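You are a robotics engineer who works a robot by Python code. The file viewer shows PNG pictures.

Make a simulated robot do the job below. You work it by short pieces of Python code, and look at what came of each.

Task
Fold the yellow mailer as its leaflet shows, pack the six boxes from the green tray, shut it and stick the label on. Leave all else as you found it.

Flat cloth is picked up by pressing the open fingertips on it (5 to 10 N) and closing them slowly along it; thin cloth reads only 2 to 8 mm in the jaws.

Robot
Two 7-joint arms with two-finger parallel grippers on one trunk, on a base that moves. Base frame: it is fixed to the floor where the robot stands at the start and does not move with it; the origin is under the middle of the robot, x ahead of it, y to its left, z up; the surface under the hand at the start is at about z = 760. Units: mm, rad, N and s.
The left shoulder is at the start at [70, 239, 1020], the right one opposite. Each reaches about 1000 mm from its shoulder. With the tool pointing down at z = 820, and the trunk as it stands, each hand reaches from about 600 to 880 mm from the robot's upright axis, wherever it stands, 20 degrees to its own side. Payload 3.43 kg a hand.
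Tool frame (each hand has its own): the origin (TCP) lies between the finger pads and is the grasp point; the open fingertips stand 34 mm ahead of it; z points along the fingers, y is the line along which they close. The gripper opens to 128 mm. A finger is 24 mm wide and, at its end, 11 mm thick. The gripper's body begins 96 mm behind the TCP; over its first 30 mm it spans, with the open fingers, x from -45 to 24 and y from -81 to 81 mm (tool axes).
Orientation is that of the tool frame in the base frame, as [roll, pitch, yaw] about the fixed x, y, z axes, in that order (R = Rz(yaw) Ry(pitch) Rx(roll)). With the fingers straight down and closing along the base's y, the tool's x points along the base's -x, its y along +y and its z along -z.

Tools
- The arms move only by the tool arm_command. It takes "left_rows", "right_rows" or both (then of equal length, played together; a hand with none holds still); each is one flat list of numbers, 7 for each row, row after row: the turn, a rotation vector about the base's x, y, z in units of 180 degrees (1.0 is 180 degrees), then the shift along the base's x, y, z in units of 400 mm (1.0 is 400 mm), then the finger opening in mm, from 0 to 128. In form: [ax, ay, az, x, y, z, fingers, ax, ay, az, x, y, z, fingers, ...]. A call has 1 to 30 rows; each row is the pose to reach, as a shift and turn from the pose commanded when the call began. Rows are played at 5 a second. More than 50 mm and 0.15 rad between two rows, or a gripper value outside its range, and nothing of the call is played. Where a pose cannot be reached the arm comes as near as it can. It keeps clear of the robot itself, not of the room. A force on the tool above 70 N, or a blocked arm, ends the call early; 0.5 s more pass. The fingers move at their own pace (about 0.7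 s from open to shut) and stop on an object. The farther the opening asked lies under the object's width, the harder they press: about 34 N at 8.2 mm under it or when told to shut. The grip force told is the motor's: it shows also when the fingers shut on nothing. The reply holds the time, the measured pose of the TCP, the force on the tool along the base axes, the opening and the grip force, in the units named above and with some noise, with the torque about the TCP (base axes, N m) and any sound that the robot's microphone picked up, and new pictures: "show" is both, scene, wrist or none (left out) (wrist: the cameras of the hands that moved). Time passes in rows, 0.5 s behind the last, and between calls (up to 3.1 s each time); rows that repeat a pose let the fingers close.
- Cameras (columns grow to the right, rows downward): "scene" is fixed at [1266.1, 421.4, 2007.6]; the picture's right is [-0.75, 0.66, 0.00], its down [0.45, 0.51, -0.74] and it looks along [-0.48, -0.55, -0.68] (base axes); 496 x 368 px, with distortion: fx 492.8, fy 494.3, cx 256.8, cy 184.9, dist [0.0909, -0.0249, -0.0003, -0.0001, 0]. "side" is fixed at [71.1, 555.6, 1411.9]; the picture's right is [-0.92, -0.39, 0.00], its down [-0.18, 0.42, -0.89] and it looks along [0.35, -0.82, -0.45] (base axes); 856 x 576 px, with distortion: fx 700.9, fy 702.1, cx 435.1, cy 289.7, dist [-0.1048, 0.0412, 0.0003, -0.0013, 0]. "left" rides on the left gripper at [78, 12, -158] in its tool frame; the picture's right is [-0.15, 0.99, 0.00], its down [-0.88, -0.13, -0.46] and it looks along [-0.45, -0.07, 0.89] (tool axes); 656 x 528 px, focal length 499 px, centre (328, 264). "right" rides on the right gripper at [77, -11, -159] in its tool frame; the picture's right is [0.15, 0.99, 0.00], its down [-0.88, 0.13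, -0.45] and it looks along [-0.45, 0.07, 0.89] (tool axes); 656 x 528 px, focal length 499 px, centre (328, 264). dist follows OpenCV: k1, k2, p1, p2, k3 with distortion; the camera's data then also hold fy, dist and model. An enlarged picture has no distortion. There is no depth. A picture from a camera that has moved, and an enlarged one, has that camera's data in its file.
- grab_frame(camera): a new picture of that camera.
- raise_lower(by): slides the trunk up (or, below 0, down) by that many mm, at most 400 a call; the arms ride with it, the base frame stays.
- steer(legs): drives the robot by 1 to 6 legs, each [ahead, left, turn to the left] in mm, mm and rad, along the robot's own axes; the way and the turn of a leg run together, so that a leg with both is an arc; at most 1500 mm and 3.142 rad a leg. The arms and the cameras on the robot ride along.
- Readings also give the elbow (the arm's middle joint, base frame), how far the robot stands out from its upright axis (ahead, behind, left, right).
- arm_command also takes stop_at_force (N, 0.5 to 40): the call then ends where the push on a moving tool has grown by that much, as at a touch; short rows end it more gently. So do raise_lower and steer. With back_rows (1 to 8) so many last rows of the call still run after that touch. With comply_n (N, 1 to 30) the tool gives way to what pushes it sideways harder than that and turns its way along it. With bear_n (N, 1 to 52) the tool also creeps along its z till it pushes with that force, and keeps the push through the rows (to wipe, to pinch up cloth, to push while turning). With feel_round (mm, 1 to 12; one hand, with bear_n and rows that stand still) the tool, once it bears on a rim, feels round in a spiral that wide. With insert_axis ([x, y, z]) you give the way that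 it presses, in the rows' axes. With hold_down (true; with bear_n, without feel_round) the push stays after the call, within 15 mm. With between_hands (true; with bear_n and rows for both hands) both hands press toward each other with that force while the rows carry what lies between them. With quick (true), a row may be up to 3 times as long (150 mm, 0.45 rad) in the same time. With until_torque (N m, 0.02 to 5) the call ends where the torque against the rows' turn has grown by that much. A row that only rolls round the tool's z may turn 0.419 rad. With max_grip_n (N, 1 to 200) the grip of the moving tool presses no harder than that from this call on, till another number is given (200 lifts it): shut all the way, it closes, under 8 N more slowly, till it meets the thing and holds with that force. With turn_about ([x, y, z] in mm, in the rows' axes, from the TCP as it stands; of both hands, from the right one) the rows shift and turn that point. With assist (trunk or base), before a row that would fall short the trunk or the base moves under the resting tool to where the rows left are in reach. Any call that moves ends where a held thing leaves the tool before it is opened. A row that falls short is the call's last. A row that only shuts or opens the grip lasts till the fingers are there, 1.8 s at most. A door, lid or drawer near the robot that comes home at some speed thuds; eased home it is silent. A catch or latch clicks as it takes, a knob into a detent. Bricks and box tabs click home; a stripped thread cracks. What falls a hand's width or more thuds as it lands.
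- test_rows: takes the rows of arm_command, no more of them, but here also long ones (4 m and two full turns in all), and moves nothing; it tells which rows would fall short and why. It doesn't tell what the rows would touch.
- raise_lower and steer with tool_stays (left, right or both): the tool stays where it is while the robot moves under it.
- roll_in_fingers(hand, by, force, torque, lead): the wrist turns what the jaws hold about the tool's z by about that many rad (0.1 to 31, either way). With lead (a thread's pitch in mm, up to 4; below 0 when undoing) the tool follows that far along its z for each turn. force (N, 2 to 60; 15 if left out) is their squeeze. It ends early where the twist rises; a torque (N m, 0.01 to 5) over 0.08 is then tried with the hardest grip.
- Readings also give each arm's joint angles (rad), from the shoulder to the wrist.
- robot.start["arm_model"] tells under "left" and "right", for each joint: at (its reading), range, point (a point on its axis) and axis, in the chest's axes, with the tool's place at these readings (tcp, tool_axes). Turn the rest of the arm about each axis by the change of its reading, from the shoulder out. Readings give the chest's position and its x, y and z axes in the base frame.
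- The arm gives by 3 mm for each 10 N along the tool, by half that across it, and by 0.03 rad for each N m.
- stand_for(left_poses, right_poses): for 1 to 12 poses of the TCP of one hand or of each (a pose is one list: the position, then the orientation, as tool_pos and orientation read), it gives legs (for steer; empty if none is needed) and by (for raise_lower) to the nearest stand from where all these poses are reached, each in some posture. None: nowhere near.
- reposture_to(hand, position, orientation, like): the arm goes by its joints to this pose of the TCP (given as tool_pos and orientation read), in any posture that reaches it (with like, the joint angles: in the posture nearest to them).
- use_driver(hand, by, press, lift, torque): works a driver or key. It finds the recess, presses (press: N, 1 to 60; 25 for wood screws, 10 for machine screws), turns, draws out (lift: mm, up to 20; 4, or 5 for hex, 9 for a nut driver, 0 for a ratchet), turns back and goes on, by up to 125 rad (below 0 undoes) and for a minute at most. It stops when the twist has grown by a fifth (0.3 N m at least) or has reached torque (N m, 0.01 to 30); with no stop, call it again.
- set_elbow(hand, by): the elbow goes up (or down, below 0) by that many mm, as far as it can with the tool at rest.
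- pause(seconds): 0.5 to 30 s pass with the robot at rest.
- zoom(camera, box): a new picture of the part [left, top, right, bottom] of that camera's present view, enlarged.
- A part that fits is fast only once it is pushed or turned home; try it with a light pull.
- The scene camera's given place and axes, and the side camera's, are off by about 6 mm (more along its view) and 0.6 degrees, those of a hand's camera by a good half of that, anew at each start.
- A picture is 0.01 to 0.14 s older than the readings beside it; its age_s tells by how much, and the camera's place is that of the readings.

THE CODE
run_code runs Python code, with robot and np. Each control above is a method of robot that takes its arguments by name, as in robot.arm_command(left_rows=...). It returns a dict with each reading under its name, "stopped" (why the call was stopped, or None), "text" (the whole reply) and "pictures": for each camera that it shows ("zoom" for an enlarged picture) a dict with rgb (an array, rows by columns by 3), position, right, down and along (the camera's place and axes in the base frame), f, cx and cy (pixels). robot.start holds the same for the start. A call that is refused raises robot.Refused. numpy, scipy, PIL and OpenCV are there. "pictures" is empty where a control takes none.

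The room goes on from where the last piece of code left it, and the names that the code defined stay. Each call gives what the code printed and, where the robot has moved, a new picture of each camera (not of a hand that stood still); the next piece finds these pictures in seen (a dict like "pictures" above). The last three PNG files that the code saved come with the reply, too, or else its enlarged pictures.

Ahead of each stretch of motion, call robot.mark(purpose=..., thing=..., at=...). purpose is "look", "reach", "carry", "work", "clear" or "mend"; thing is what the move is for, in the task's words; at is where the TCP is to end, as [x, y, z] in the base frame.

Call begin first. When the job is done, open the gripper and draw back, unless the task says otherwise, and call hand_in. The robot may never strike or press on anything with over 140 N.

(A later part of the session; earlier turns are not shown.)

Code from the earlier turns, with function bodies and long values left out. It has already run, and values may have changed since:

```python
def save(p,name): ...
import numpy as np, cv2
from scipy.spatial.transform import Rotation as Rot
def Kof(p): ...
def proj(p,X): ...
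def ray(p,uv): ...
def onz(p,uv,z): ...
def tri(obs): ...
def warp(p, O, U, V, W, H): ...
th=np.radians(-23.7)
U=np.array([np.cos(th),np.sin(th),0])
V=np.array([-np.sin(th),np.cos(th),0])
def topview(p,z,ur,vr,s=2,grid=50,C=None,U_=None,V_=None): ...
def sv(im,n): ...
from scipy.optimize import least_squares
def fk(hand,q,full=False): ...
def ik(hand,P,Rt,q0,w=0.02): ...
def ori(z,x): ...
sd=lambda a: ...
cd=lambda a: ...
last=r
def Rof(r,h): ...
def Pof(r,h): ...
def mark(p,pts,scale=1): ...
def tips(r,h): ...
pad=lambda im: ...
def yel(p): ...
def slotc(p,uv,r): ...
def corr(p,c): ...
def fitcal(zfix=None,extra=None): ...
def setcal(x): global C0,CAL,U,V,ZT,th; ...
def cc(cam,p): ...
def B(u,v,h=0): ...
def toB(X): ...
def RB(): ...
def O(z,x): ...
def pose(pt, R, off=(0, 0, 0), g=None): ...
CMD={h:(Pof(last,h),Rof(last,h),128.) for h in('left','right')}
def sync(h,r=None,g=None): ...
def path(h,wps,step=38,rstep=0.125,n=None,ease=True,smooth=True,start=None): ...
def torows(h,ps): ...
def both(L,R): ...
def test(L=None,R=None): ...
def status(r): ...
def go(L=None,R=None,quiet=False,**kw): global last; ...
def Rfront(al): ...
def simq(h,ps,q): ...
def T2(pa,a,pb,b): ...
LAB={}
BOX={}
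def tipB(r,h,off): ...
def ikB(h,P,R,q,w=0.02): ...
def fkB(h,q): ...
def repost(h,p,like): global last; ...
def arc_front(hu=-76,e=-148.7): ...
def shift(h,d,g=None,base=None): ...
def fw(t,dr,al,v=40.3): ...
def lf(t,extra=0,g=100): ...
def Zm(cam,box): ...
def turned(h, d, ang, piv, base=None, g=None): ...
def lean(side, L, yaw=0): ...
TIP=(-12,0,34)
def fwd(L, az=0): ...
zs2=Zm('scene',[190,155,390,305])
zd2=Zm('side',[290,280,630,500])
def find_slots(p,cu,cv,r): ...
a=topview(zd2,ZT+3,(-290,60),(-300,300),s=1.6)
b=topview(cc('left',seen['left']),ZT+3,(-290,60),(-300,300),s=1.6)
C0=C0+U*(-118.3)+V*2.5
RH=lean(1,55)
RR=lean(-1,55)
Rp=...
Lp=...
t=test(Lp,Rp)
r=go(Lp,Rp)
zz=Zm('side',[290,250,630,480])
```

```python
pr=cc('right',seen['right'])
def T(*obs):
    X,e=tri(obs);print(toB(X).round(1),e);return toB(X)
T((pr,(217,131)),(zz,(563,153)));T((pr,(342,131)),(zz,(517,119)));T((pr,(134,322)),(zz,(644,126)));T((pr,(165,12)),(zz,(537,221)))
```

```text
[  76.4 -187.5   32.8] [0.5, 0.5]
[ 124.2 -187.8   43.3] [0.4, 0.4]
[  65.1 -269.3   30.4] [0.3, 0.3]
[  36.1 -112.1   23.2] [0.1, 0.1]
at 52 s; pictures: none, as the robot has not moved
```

```python
def Hm_(R=np.eye(3),t=(0,0,0)):
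    M=np.eye(4);M[:3,:3]=R;M[:3,3]=t;return M
def rot(ax,deg): return Rot.from_rotvec(np.array(ax,float)*np.radians(deg)).as_matrix()
def child(M,org,d,ang):
    # panel frame: x along d (away from hinge), y = z cross x, z inner normal; folds up by ang
    d=np.array([d[0],d[1],0.]);y=np.cross([0,0,1.],d)
    return M@Hm_(np.c_[d,y,[0,0,1.]],(org[0],org[1],0))@Hm_(rot([0,-1,0],ang))
def rect(l,w0,w1=None): w1=w1 or w0;return np.array([(0,-w0),(l,-w1),(l,w1),(0,w0)],float)
EAR=np.array([(0,3.5),(69,3.5),(72,6.5),(72,56),(47,68),(0,70.5)])
DUST=np.array([(0,2),(10,4),(23,12),(40,28),(52,45),(64,66),(64,120),(0,142)])
ST0=dict(u=0,v=0,yaw=0,tilt=0,F=0,Bk=0,lid=0,flap=0,eFL=0,eFR=0,eBL=0,eBR=0,dL=0,dR=0,oL=0,oR=0,s1L=0,s2L=0,s1R=0,s2R=0)
EDGE=-38.7
def mailer(**kw):
    s=dict(ST0);s.update(kw);P={}
    M=Hm_(t=(EDGE,0,0))@Hm_(rot([0,-1,0],s['tilt']))@Hm_(t=(-EDGE,0,0))@Hm_(rot([0,0,1],s['yaw']),(s['u'],s['v'],1.5))
    P['base']=(M,np.array([(-76.5,-120.5),(76.5,-120.5),(76.5,120.5),(-76.5,120.5)]))
    MF=child(M,(-76.5,0),(-1,0),s['F']);P['F']=(MF,rect(72.5,118))
    MB=child(M,(76.5,0),(1,0),s['Bk']);P['Bk']=(MB,rect(73,118))
    fl=np.array([1,-1.])
    P['eBL']=(child(MB,(0,118),(0,1),s['eBL']),EAR*fl);P['eBR']=(child(MB,(0,-118),(0,-1),s['eBR']),EAR)
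    P['eFR']=(child(MF,(0,118),(0,1),s['eFR']),EAR*fl);P['eFL']=(child(MF,(0,-118),(0,-1),s['eFL']),EAR)
    ML=child(MB,(73,0),(1,0),s['lid']);P['lid']=(ML,rect(149,110))
    P['dL']=(child(ML,(0,110),(0,1),s['dL']),DUST*fl);P['dR']=(child(ML,(0,-110),(0,-1),s['dR']),DUST)
    P['flap']=(child(ML,(149,0),(1,0),s['flap']),np.array([(0,-105),(46,-104),(60,-98),(66,-84),(66,84),(60,98),(46,104),(0,105)]))
    for k,sg in(('L',1),('R',-1)):
        Mo=child(M,(0,120.5*sg),(0,sg),s['o'+k]);P['o'+k]=(Mo,rect(74.5,77.5))
        Ms=child(Mo,(74.5,0),(1,0),s['s1'+k]);P['s'+k]=(Ms,rect(6,73.5))
        P['i'+k]=(child(Ms,(6,0),(1,0),s['s2'+k]),rect(70.5,73.5,70.5))
    return P
def outline(M,poly,z=0): return (M@np.c_[poly,np.full(len(poly),z),np.ones(len(poly))].T).T[:,:3]
_sc={}
def samples(name,poly):
    if name not in _sc:
        pts=[]
        for a,b in zip(poly,np.roll(poly,-1,0)):
            n=int(np.linalg.norm(b-a)/2)+1;pts+=list(a+(b-a)*np.arange(n)[:,None]/n)
        lo,hi=poly.min(0),poly.max(0);c=poly.astype(np.float32)
        pts+=[(x,y) for x in np.arange(lo[0],hi[0],4) for y in np.arange(lo[1],hi[1],4) if cv2.pointPolygonTest(c,(float(x),float(y)),False)>0]
        _sc[name]=np.array(pts,float)
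    return _sc[name]
def handboxes(h,g):
    w=g/2;cy=12 if h=='left' else -11
    return {'f+':((-12,w,-8),(12,w+11.5,34)),'f-':((-12,-w-11.5,-8),(12,-w,34)),'F+':((-12,w,-96),(12,w+17,-8)),'F-':((-12,-w-17,-96),(12,-w,-8)),
     'rail':((-45,-81,-126),(24,81,-96)),'body':((-45,-66,-160),(28,66,-126)),'wrist':((-46,-46,-285),(46,46,-160)),'cam':((56,cy-20,-185),(104,cy+20,-145))}
def sdbox(Q,lo,hi):
    lo=np.array(lo,float);hi=np.array(hi,float);d=np.abs(Q-(lo+hi)/2)-(hi-lo)/2
    return np.linalg.norm(np.maximum(d,0),axis=1)+np.minimum(d.max(1),0)
def clear(h,p,P,thr=6,show=True):
    Pt=toB(p[0]);R=RB().T@p[1];out=[]
    for k,(M,poly) in P.items():
        Q=(outline(M,samples(k,poly))-Pt)@R
        for b,(lo,hi) in handboxes(h,p[2]).items():
            d=sdbox(Q,lo,hi).min()-1.5
            if d<thr: out.append((k,b,round(float(d),1)))
    for b,(lo,hi) in handboxes(h,p[2]).items():
        c=np.array([[x,y,z] for x in(lo[0],hi[0]) for y in(lo[1],hi[1]) for z in(lo[2],hi[2])])@R.T+Pt
        if c[:,0].max()>EDGE and c[:,2].min()<thr: out.append(('table',b,round(float(c[:,2].min()),1)))
    return out
def overlay(p,P,scale=1,col=(255,0,0),only=None):
    im=np.asarray(p['rgb']).astype(np.uint8).copy()
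    if scale!=1: im=cv2.resize(im,None,fx=scale,fy=scale,interpolation=cv2.INTER_CUBIC)
    for k,(M,poly) in P.items():
        if only and k not in only: continue
        X=np.array([B(*q) for q in outline(M,poly)])
        if ((X-p['position'])@p['along']).min()<20: continue
        uv=(proj(p,X)+.5)*scale-.5
        cv2.polylines(im,[np.round(uv*8).astype(np.int32)],True,col,1,cv2.LINE_AA,3)
    return im
Pm=mailer(tilt=15,Bk=-2.5,lid=-1.5)
sv(overlay(zz,Pm),'a.png');sv(overlay(pr,Pm),'b.png')
COR=(12,0,34)
def under(u,v,L,yaw,h=2.5): return pose((u,v,h+24*sd(L)),lean(-1,L,yaw),COR,0)
for a in [(126,-185,58,-6),(132,-160,61,-14),(138,-135,62,-20),(139,-118,62,-20),(137,-104,62,-20),(141,-104,62,-22),(141,-106,64,-24)]:
    print(a,clear('right',under(*a),Pm))
```

```text
(126, -185, 58, -6) [('table', 'f+', 2.5), ('table', 'f-', 2.5)]
(132, -160, 61, -14) [('eBR', 'f-', 2.5), ('table', 'f+', 2.5), ('table', 'f-', 2.5)]
(138, -135, 62, -20) [('eBR', 'f-', 3.1), ('eBR', 'F-', 0.3), ('table', 'f+', 2.5), ('table', 'f-', 2.5)]
(139, -118, 62, -20) [('eBR', 'f-', 1.8), ('eBR', 'F-', -2.0), ('dR', 'F+', 5.0), ('table', 'f+', 2.5), ('table', 'f-', 2.5)]
(137, -104, 62, -20) [('eBR', 'f-', 1.2), ('eBR', 'F-', -3.7), ('dR', 'f+', 5.0), ('dR', 'F+', -1.9), ('table', 'f+', 2.5), ('table', 'f-', 2.5)]
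(141, -104, 62, -22) [('eBR', 'f-', 3.8), ('eBR', 'F-', -0.1), ('dR', 'f+', 5.1), ('dR', 'F+', -3.4), ('dR', 'F-', 5.6), ('table', 'f+', 2.5), ('table', 'f-', 2.5)]
(141, -106, 64, -24) [('eBR', 'f-', 5.6), ('eBR', 'F-', 2.0), ('dR', 'F+', -2.1), ('table', 'f+', 2.5), ('table', 'f-', 2.5)]
at 52 s; pictures: a.png, b.png
```

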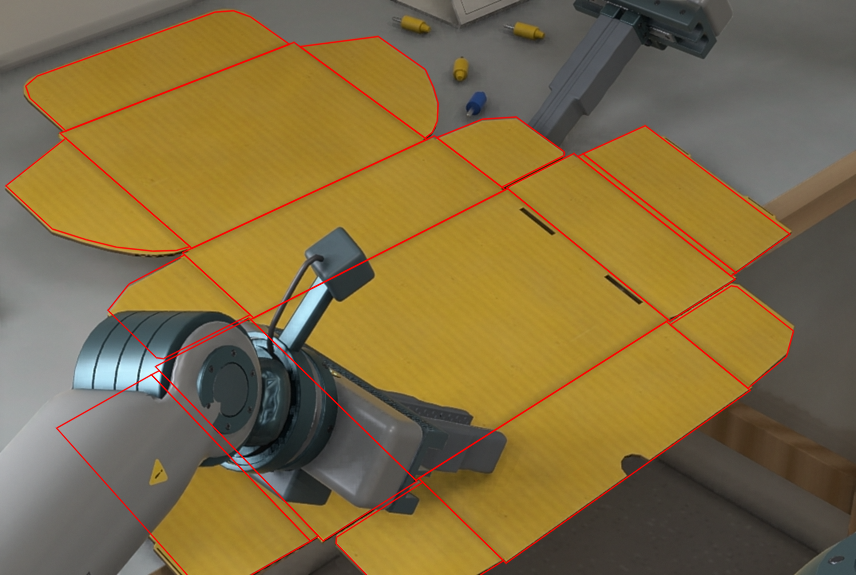

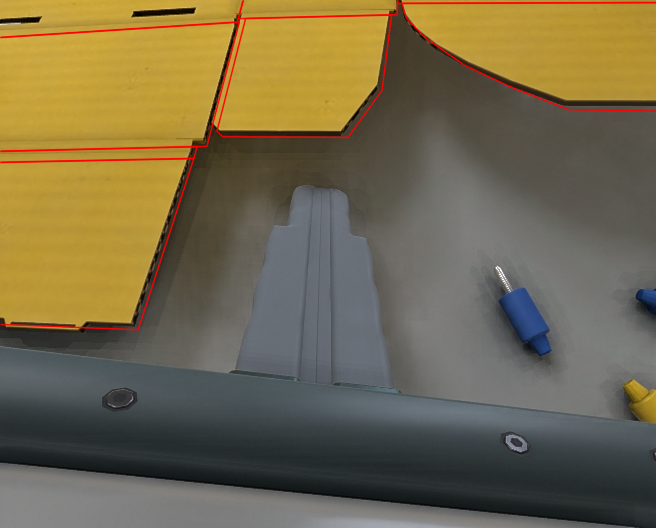

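```python
Rp=path('right',[under(126,-185,58,-6,3),under(132,-160,61,-14,3),under(137,-135,63,-20,3),under(138,-107,64,-22,3)],step=16,rstep=0.08)
Lp=[pose((u,v,h),lean(1,55,y),TIP,16) for u,v,h,y in [(-83,87,-5.6,0),(-75,85,-3.7,0),(-66,81,-2,1),(-56,74,-1,4),(-44,65,-1.2,10),(-31,55,-1.8,17),(-19,45,-2.6,24),(-9,37,-3.4,31),(-1,30,-4,37),(4,26,-4.4,42),(6,25,-4.6,44)]]
test(Lp,None);t=test(None,Rp)
print(simq('left',Lp,last['left_joint angles'])[-1])
if 'every row' in t['text']:
    robot.mark(purpose='reach',thing='back wall of the yellow mailer',at=Rp[-1][0].round().tolist())
    r=go(R=Rp);print(tipB(r,'right',COR))
    zz=Zm('side',[290,230,630,460]);sv(overlay(zz,Pm),'b.png')
```

```text
every row is in reach
every row is in reach
(array([ 0.89,  0.46, -1.1 ,  2.25, -2.61,  1.27,  0.69]), np.float64(0.0), array([-182.,  487.,   25.]), array([-143.,  179.,  160.]))
left tcp [-86.6 109.3  24.5] cmd [-88.  109.   21.8] z [ 0.006 -0.821 -0.571] x [-0.003 -0.571  0.821] F [ 0.7 -0.6  4. ] M [-0.1  -0.1  -0.03] w 16.1 gf 0.2 q [1.07, 0.819, -1.243, 2.175, -1.539, 0.803, -0.421]
right tcp [ 152.3 -141.5   28.9] cmd [ 151.4 -140.2   28.7] z [-0.34   0.831 -0.439] x [-0.162  0.408  0.898] F [ 0.3 -0.1  0.3] M [-0.04  0.    0.02] w 0.0 gf 0.0 q [1.3, 0.447, -1.129, 0.504, -0.897, 1.868, -1.794]
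t 55.4 chest [-115.5, -35.4, 1023.0] stopped: None ["right joints allow a turn about the tool's z of: [4.887, -1.222]"]
[ 138.82395673 -108.37890485   24.75462594]
at 55 s; pictures: scene, right, side, b.png
```

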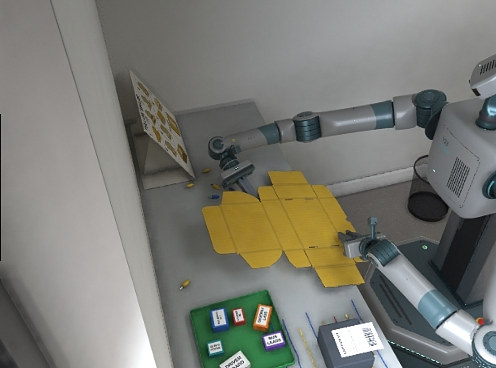

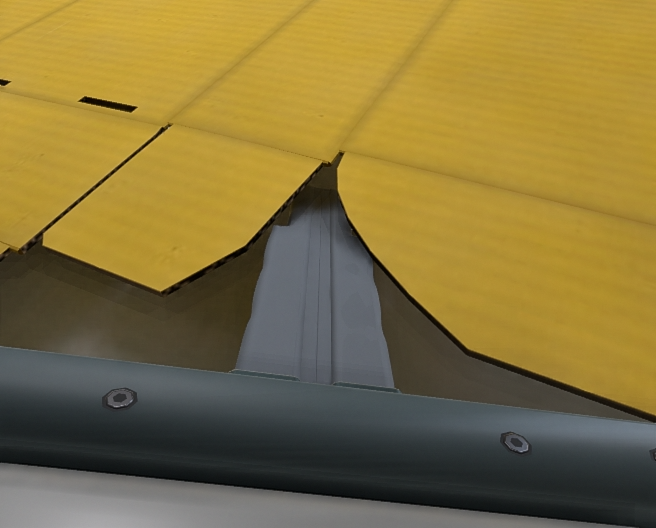

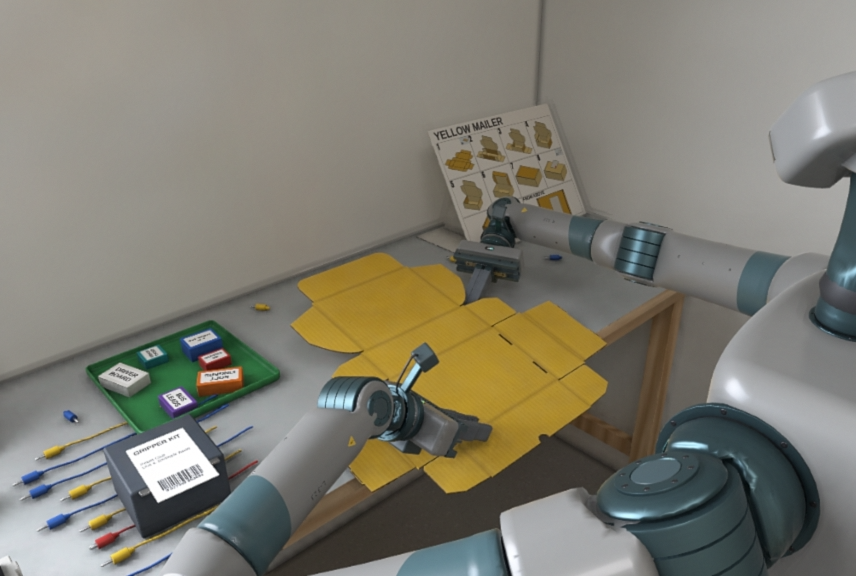

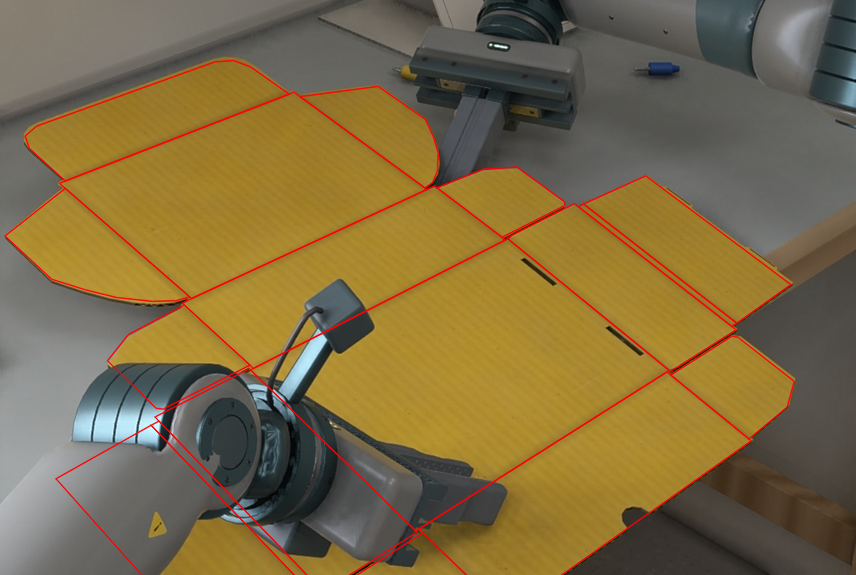

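```python
def rest(h,p,key,lo,hi,names,**st):
    # smallest angle (scanning down from hi) at which the panels clear the hand
    prev=None
    for a in np.arange(hi,lo,-1.):
        P=mailer(**{**st,key:a});c=[x for x in clear(h,p,{k:P[k] for k in names},thr=0) if x[0]!='table']
        if c: return a+1,c
    return None,None
def bw(t,r,v,L,yaw): return pose((76.5+r*cd(t),v,1.5+r*sd(t)),lean(-1,L,yaw),COR,0)
print(rest('right',CMD['right'],'Bk',0,70,['Bk','eBR','lid','dR']))
BW=[(30,68,-107,66,-22),(42,69,-106,68,-22),(55,69,-104,70,-22),(68,68,-100,70,-22),(81,67,-95,70,-22),(94,66,-92,70,-22),(106,66,-92,70,-22),(116,66,-92,70,-22)]
for a in BW: print(a,rest('right',bw(*a),'Bk',a[0]-20,a[0]+35,['Bk','eBR','lid','dR']))
for hp in [(5,25,55,44),(0,25,45,35),(-8,25,50,35),(-10,30,50,30)]:
    p=pose((hp[0],hp[1],3),lean(1,hp[2],hp[3]),TIP,16)
    for a in range(90,150,2):
        P=mailer(Bk=a);c=[x for x in clear('left',p,{k:P[k] for k in('Bk','eBL','lid','dL','flap')},thr=0) if x[0]!='table']
        if c: break
    print(hp,a,c,simq('left',[p],last['left_joint angles'])[-1])
test(None,[bw(*a) for a in BW])
```

```text
(np.float64(32.0), [('eBR', 'f-', -0.5)])
(30, 68, -107, 66, -22) (np.float64(39.0), [('eBR', 'f-', -0.9)])
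(42, 69, -106, 68, -22) (np.float64(50.0), [('Bk', 'f-', -1.0), ('eBR', 'f-', -0.8)])
(55, 69, -104, 70, -22) (np.float64(64.0), [('Bk', 'f-', -1.0)])
(68, 68, -100, 70, -22) (np.float64(78.0), [('Bk', 'f-', -0.5)])
(81, 67, -95, 70, -22) (np.float64(91.0), [('Bk', 'f-', -0.7)])
(94, 66, -92, 70, -22) (np.float64(107.0), [('Bk', 'f-', -0.4)])
(106, 66, -92, 70, -22) (np.float64(123.0), [('Bk', 'f-', -0.5)])
(116, 66, -92, 70, -22) (np.float64(136.0), [('Bk', 'f-', -0.3)])
(5, 25, 55, 44) 122 [('flap', 'cam', -2.4)] (array([ 0.83,  0.42, -1.  ,  2.26, -2.6 ,  1.34,  0.61]), np.float64(0.2), array([-190.,  471.,    4.]), array([-144.,  179.,  168.]))
(0, 25, 45, 35) 112 [('dL', 'rail', -0.3)] (array([ 1.08,  0.47, -1.16,  2.16, -2.27,  1.28,  0.56]), np.float64(0.1), array([-145.,  490.,   86.]), array([-104.,  175.,  202.]))
(-8, 25, 50, 35) 120 [('dL', 'rail', -2.5), ('flap', 'cam', -4.0)] (array([ 0.97,  0.48, -1.09,  2.22, -2.36,  1.25,  0.53]), np.float64(0.1), array([-167.,  496.,   52.]), array([-122.,  188.,  186.]))
(-10, 30, 50, 30) 116 [('dL', 'rail', -1.4)] (array([ 1.  ,  0.53, -1.11,  2.2 , -2.26,  1.16,  0.44]), np.float64(0.1), array([-168.,  514.,   67.]), array([-109.,  203.,  186.]))
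every row is in reach
at 55 s; pictures: scene, side
```

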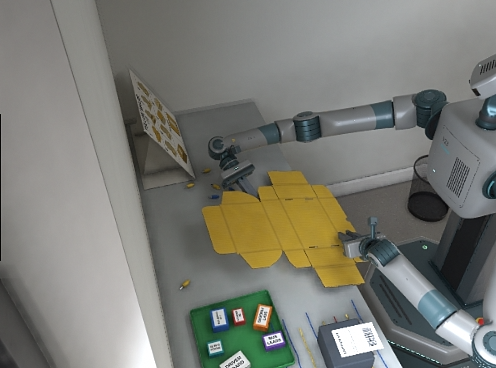

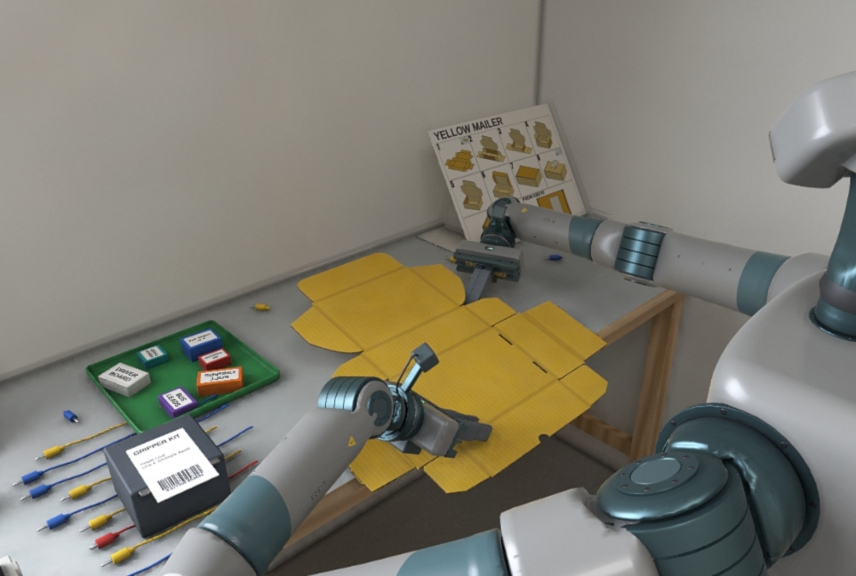

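```python
Lp=[pose((u,v,h),lean(1,55,y),TIP,16) for u,v,h,y in [(-83,87,-5.6,0),(-75,85,-3.7,0),(-66,81,-2,1),(-56,74,-1,4),(-44,64,-1.2,10),(-32,53,-2,17),(-21,43,-3,24),(-12,34,-4,31),(-5,28,-4.8,37),(-1,25,-5.5,41),(0,24,-6,42)]]
robot.mark(purpose='work',thing='yellow mailer (hold its floor down)',at=pose((0,24,3),lean(1,55,42),TIP)[0].round().tolist())
r=go(L=Lp);print(tipB(r,'left',TIP),tipB(r,'right',COR),toB(r['left_elbow']))
zz=Zm('side',[290,200,630,430]);sv(overlay(zz,mailer(Bk=30)),'b.png')
```

```text
left tcp [-13.   40.9  37.3] cmd [-14.   39.6  23.3] z [ 0.564 -0.617 -0.548] x [ 0.356 -0.417  0.836] F [-6.   2.  30.1] M [-0.17 -0.53  0.  ] w 15.9 gf 0.1 q [0.967, 0.506, -1.169, 2.286, -2.606, 1.21, 0.737]
right tcp [ 150.9 -140.7   25.9] cmd [ 151.4 -140.2   28.7] z [-0.339  0.832 -0.439] x [-0.164  0.408  0.898] F [ 2.  -1.2 -6.9] M [ 0.12 -0.11 -0.11] w 0.0 gf 0.0 q [1.295, 0.447, -1.129, 0.503, -0.899, 1.862, -1.801]
t 58.0 chest [-117.5, -36.3, 1021.9] stopped: None ["left joints allow a turn about the tool's z of: [4.538, -2.967]"]
[ 1.88511661 24.94923841  8.62841409] [ 137.37152395 -107.48485098   21.75394554] [-170.24981357  503.29442722   53.50907984]
at 58 s; pictures: scene, left, side, b.png
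```

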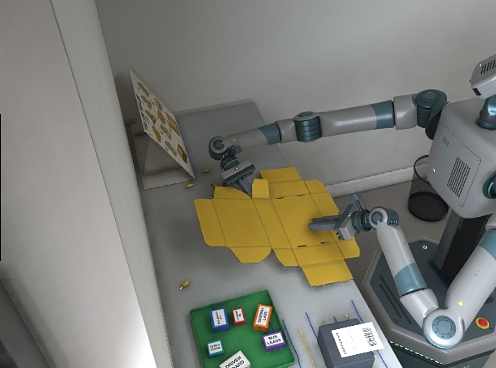

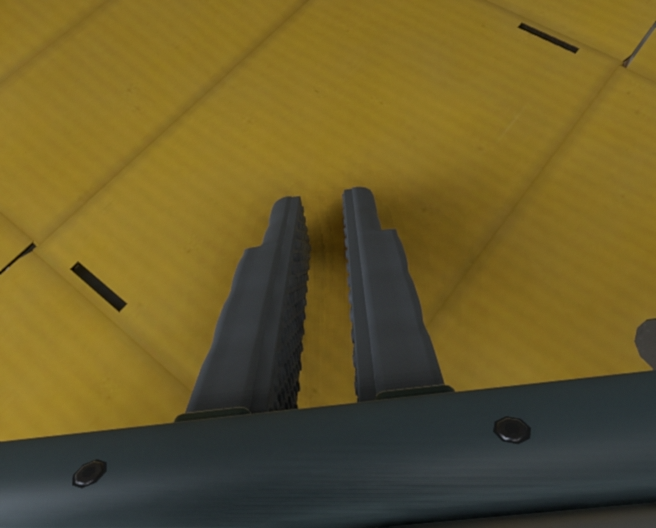

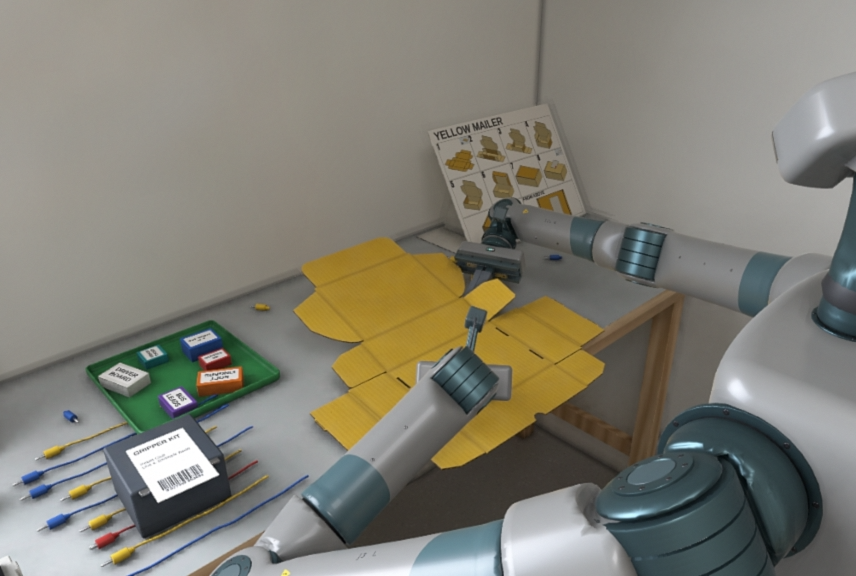

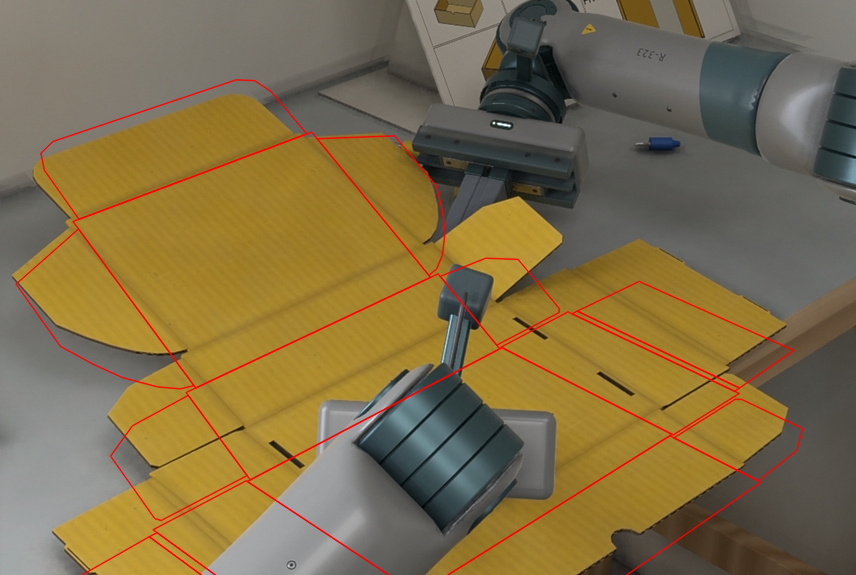

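```python
ST=dict(ST0)
def fit(obs,free,st=None,prior=None,zs=1.5):
    st=dict(st or ST)
    def res(x):
        P=mailer(**{**st,**dict(zip(free,x))});o=[]
        for ob in obs:
            p,k,xy,uv=ob[:4];z=ob[4] if len(ob)>4 else zs
            X=B(*outline(P[k][0],np.array([xy],float),z)[0])
            o+=list((proj(p,X)-np.array(uv))*np.linalg.norm(X-p['position'])/p['f'])
        o+=[0.01*(a-st[k]) for a,k in zip(x,free)]
        return np.array(o)
    s=least_squares(res,[st[k] for k in free],loss='soft_l1',f_scale=2)
    st.update(dict(zip(free,s.x)));print({k:round(float(st[k]),1) for k in free},'res',np.hypot(*res(s.x)[:2*len(obs)].reshape(-1,2).T).round(1))
    return st
pl=cc('left',seen['left'])
SL={'FL':(-40.4,114.45),'BL':(40.4,114.45),'FR':(-40.4,-114.45),'BR':(40.4,-114.45)}
obs=[(zz,'base',SL['BR'],(531,328)),(zz,'base',SL['FR'],(616,384)),(zz,'base',SL['BL'],(286,454)),(pl,'base',SL['BL'],(98,286)),(pl,'base',SL['FR'],(548,38)),
(zz,'iR',(70.5,70.5),(641,239)),(zz,'iR',(70.5,-70.5),(787,327)),(zz,'eBR',(47,68),(499,201)),(zz,'eBR',(72,56),(519,197)),(zz,'eBR',(72,6.5),(562,236)),
(zz,'Bk',(73,110),(186,352)),(zz,'Bk',(73,-110),(430,242)),(zz,'lid',(149,110),(67,224)),(zz,'lid',(149,-110),(306,134)),(zz,'dL',(64,-120),(13,277))]
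ST=fit(obs,['u','v','yaw','tilt','Bk','lid','eBR','oR'],st={**ST0,'Bk':20,'u':25})
sv(overlay(zz,mailer(**ST)),'b.png')
pr=cc('right',robot.grab_frame(camera='right')['pictures']['right']);sv(overlay(pr,mailer(**ST)),'a.png')
zs2=Zm('scene',[180,150,380,300]);sv(overlay(zs2,mailer(**ST),2),'c.png')
print(clear('right',(Pof(last,'right'),Rof(last,'right'),0),mailer(**ST)))
```

```text
{'u': 24.4, 'v': -19.5, 'yaw': -1.1, 'tilt': 7.7, 'Bk': 13.5, 'lid': -6.5, 'eBR': 33.3, 'oR': 1.7} res [ 1.6  2.4  2.3  1.2  3.2  0.7  0.4 11.3  2.2  2.   6.7  2.6  1.3  5.6
  2.1]
[('Bk', 'f+', 0.0), ('Bk', 'f-', -1.9), ('Bk', 'F+', 0.7), ('Bk', 'F-', 1.2), ('eBR', 'f+', 0.0), ('eBR', 'f-', -2.0), ('eBR', 'F+', 0.7), ('eBR', 'F-', -0.3), ('lid', 'F+', 6.0), ('dR', 'F+', -0.8), ('dR', 'rail', -7.4), ('table', 'f+', 0.2), ('table', 'f-', 0.2)]
at 58 s; pictures: b.png, a.png, c.png
```

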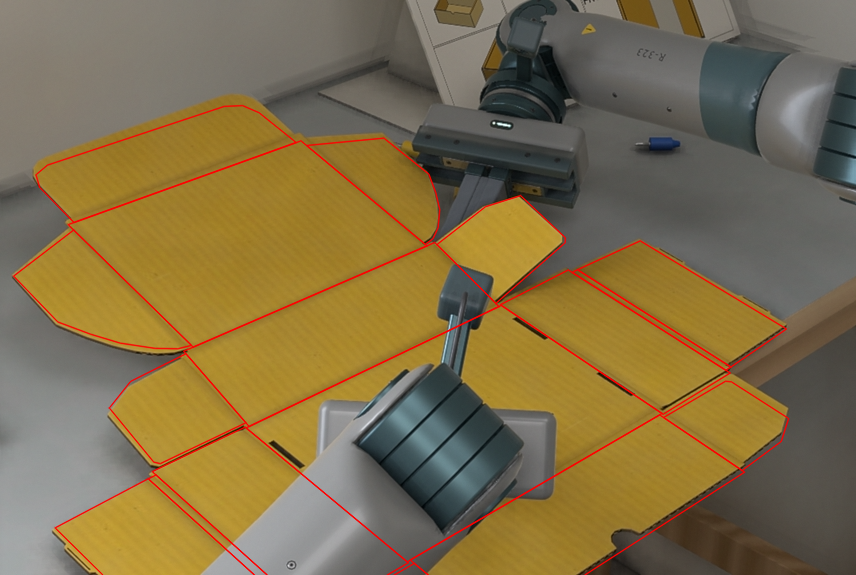

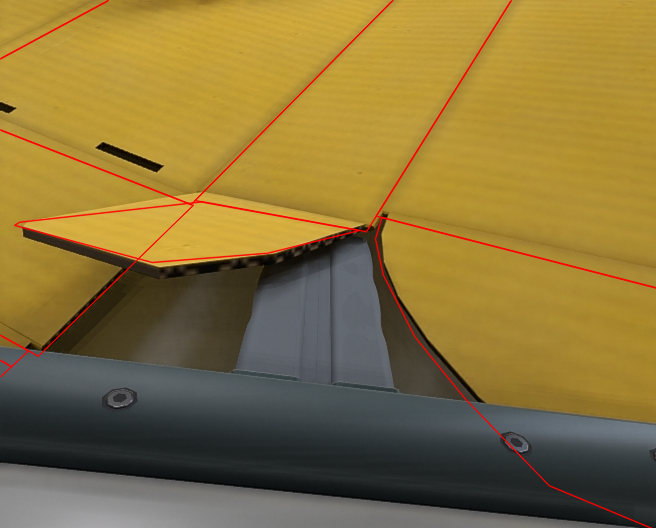

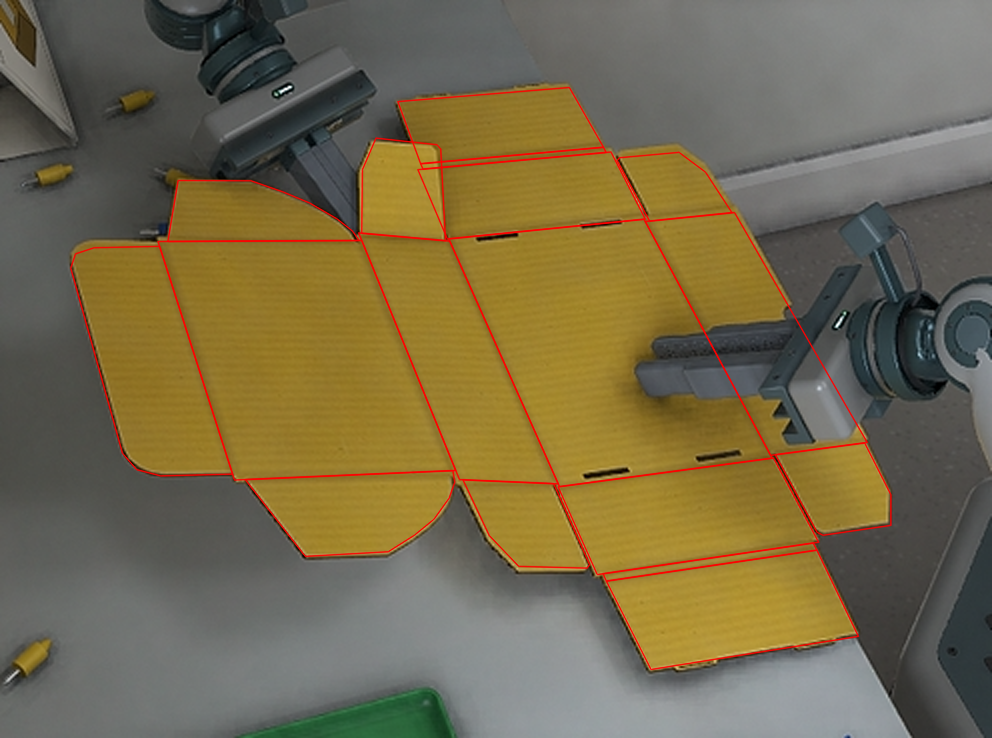

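```python
def meanF(sec=1.0):
    global last
    r=robot.pause(seconds=sec);last=r
    for h in('left','right'):
        print(h,'meanF',(RB().T@np.array(r[h+'_mean force'])).round(2),'M',(RB().T@np.array(r[h+'_moment'])).round(2),'tcp',toB(Pof(r,h)).round(1))
    return r
r=meanF(0.6)
za=Zm('side',[420,225,540,325]);save(za,'a.png')
zb=Zm('scene',[195,160,285,225]);sv(cv2.resize(zb['rgb'],None,fx=2,fy=2,interpolation=cv2.INTER_CUBIC),'b.png')
zz=Zm('side',[290,200,630,430]);sv(overlay(zz,mailer(**ST)),'c.png')
```

```text
left meanF [-5.11  2.67 29.29] M [-0.18 -0.51 -0.03] tcp [-12.6  40.6  37.1]
right meanF [ 2.18 -2.49 -6.84] M [ 0.12 -0.08 -0.04] tcp [ 150.8 -140.7   25.9]
at 59 s; pictures: scene, side, a.png, b.png, c.png
```

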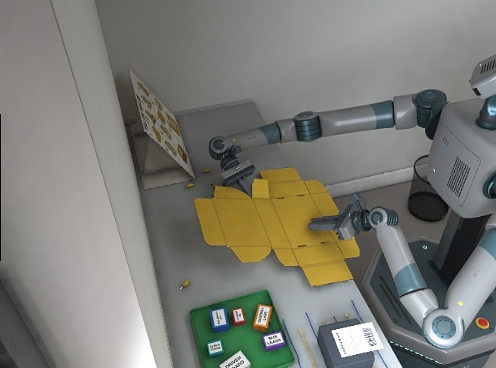

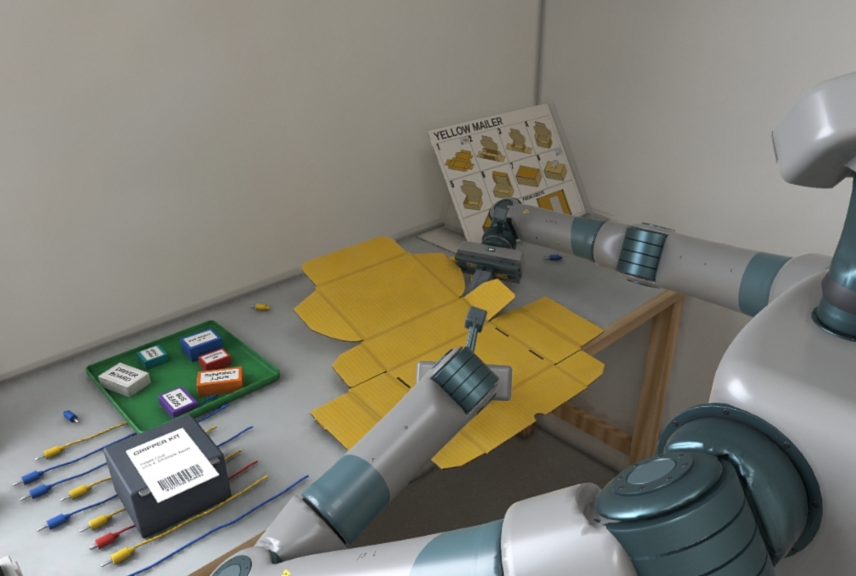

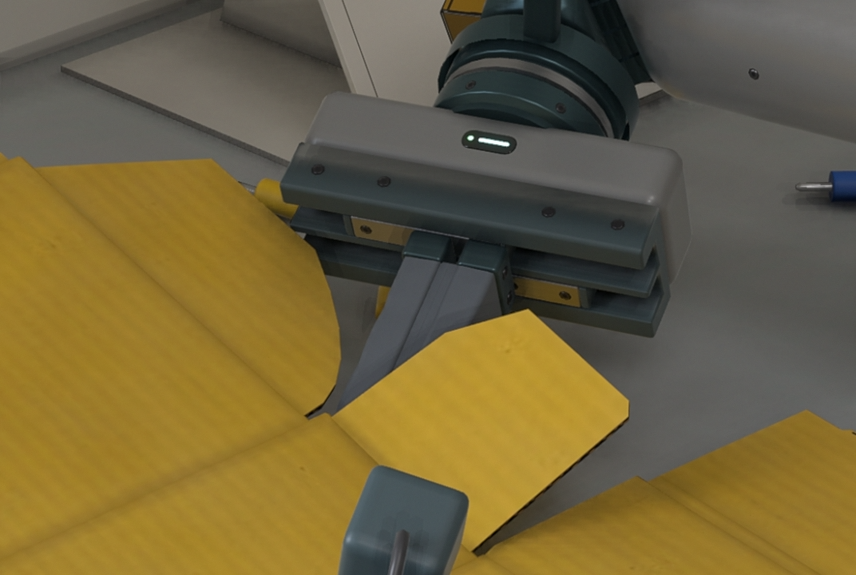

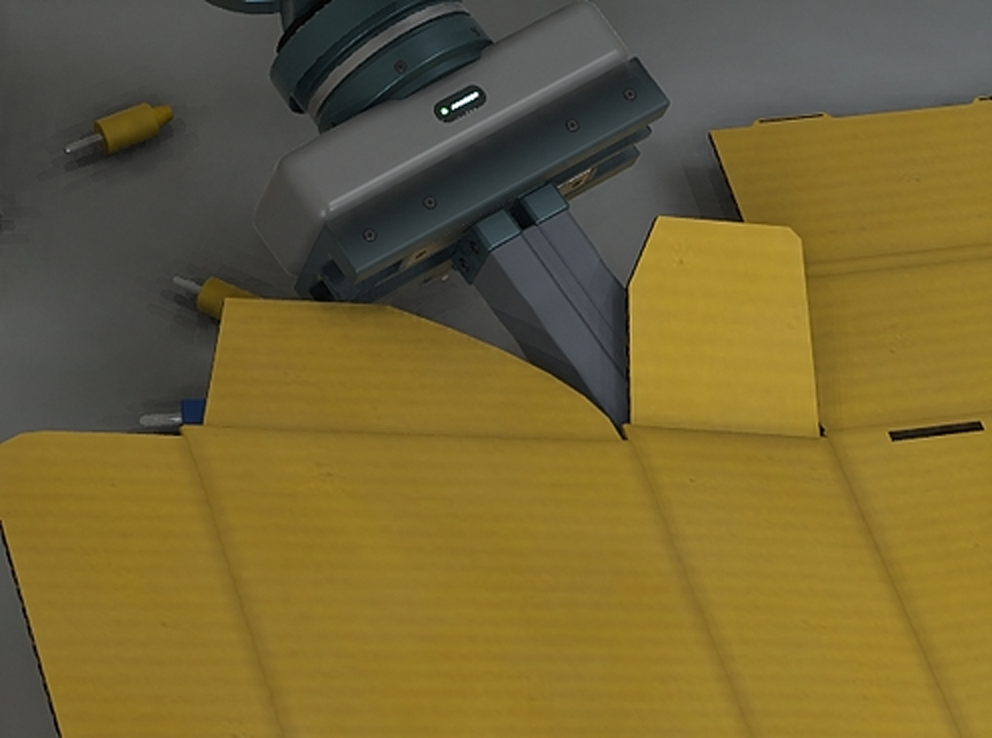

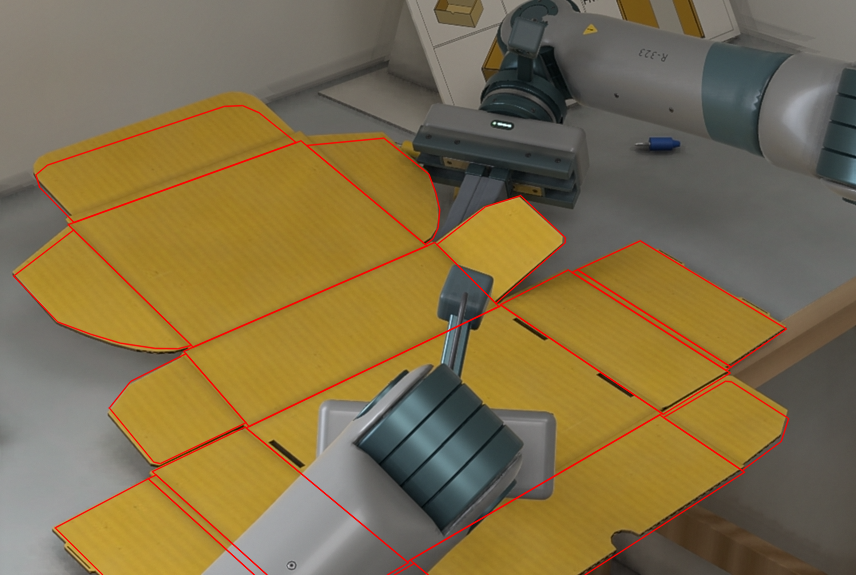

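```python
ST=fit(obs,['u','v','yaw','tilt','Bk','lid','eBR','oR'],st=ST)
for L in (55,50):
    HK=fwd(L)
    Lp=path('left',[pose((4,22,22),lean(1,55,46),TIP,30),pose((35,-12,36),lean(1,L,68),TIP,80),pose((66,-50,28),HK,TIP,110),pose((68,-50,3),HK,TIP,110)],step=30)
    print(L,len(Lp));test(Lp,None)
    print(simq('left',Lp,last['left_joint angles'])[-1])
    p=Lp[-1]
    for a in range(90,150,2):
        P=mailer(Bk=a,u=10,v=-20);c=[x for x in clear('left',p,{k:P[k] for k in('lid','dL','dR','flap')},thr=0) if x[0]!='table']
        if c: break
    print(a,c)
```

```text
{'u': 24.4, 'v': -19.5, 'yaw': -1.1, 'tilt': 7.7, 'Bk': 13.5, 'lid': -6.5, 'eBR': 33.3, 'oR': 1.7} res [ 1.6  2.4  2.3  1.2  3.2  0.7  0.4 11.3  2.2  2.   6.7  2.6  1.3  5.6
  2.1]
55 10
every row is in reach
(array([ 1.61, -0.06, -1.87,  1.84, -2.51,  1.65,  2.01]), np.float64(0.0), array([-74., 264., 269.]), array([-146.,  -50.,  168.]))
116 [('lid', 'cam', -0.2), ('flap', 'cam', -0.2)]
50 10
every row is in reach
(array([ 1.58, -0.04, -1.79,  1.81, -2.44,  1.64,  1.92]), np.float64(0.0), array([-72., 275., 260.]), array([-131.,  -50.,  186.]))
112 [('lid', 'cam', -2.5), ('flap', 'cam', -2.5)]
at 59 s; pictures: scene, side
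```

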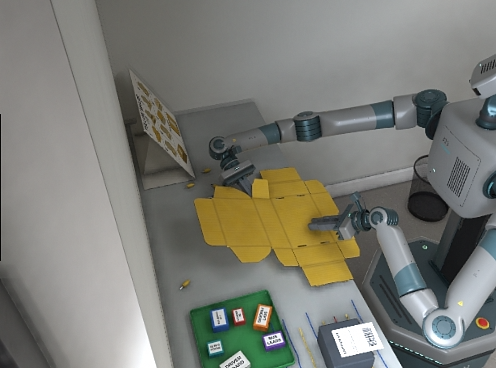

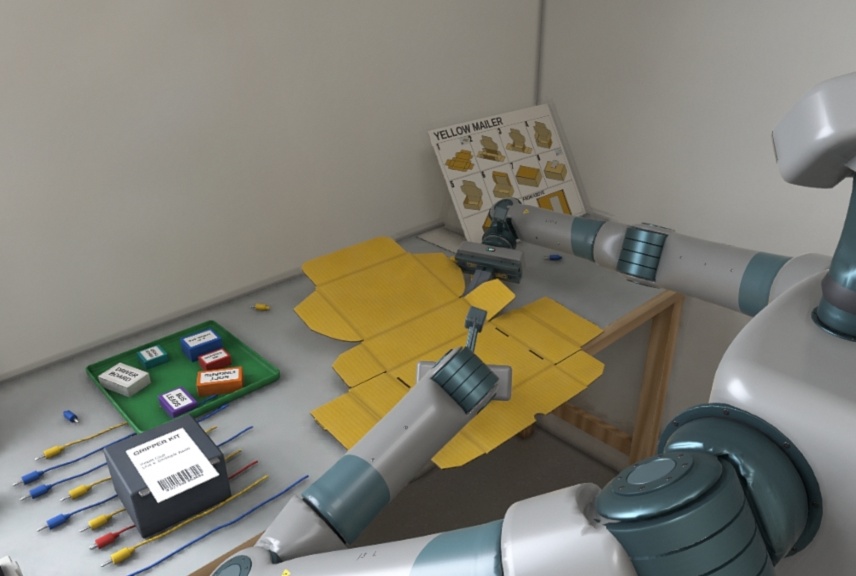

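```python
HK=fwd(62)
Lp=[shift('left',(0,0,d)) for d in (6,13,21)]
Lp+=path('left',[pose((6,20,30),lean(1,56,48),TIP,32),pose((36,-12,42),lean(1,59,69),TIP,80),pose((66,-50,40),HK,TIP,110)],step=30,start=Lp[-1])
t=test(Lp,None)
if 'every row' in t['text']:
    robot.mark(purpose='mend',thing='yellow mailer (hold its floor at the back crease)',at=pose((68,-50,3),HK,TIP)[0].round().tolist())
    r=go(L=Lp);print(tipB(r,'left',TIP),tipB(r,'right',COR),toB(r['left_elbow']))
    zz=Zm('side',[290,200,630,430]);sv(overlay(zz,mailer(**ST)),'b.png')
    zs2=Zm('scene',[180,150,380,300]);sv(overlay(zs2,mailer(**ST),2),'c.png')
```

```text
every row is in reach
left tcp [ 43.7 -51.1  66.2] cmd [ 41.6 -50.   66.6] z [ 0.883 -0.001 -0.469] x [ 0.469 -0.001  0.883] F [-0.9 -0.2 -0.5] M [ 0.01 -0.04  0.  ] w 109.7 gf 0.1 q [1.393, -0.031, -1.642, 1.906, -2.82, 1.888, 1.751]
right tcp [ 150.9 -142.    28.7] cmd [ 151.4 -140.2   28.7] z [-0.339  0.832 -0.438] x [-0.163  0.407  0.899] F [-0.5 -0.3 -1.6] M [0.05 0.02 0.  ] w 0.0 gf 0.1 q [1.293, 0.452, -1.127, 0.52, -0.895, 1.857, -1.791]
t 62.0 chest [-114.5, -37.7, 1024.5] stopped: None ["left joints allow a turn about the tool's z of: [3.142, -1.222]"]
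[ 68.12112396 -51.09343713  39.67353608] [ 137.39198552 -108.78015952   24.58983847] [-80.30579703 275.78791327 184.70907984]
at 62 s; pictures: scene, left, side, b.png, c.png
```

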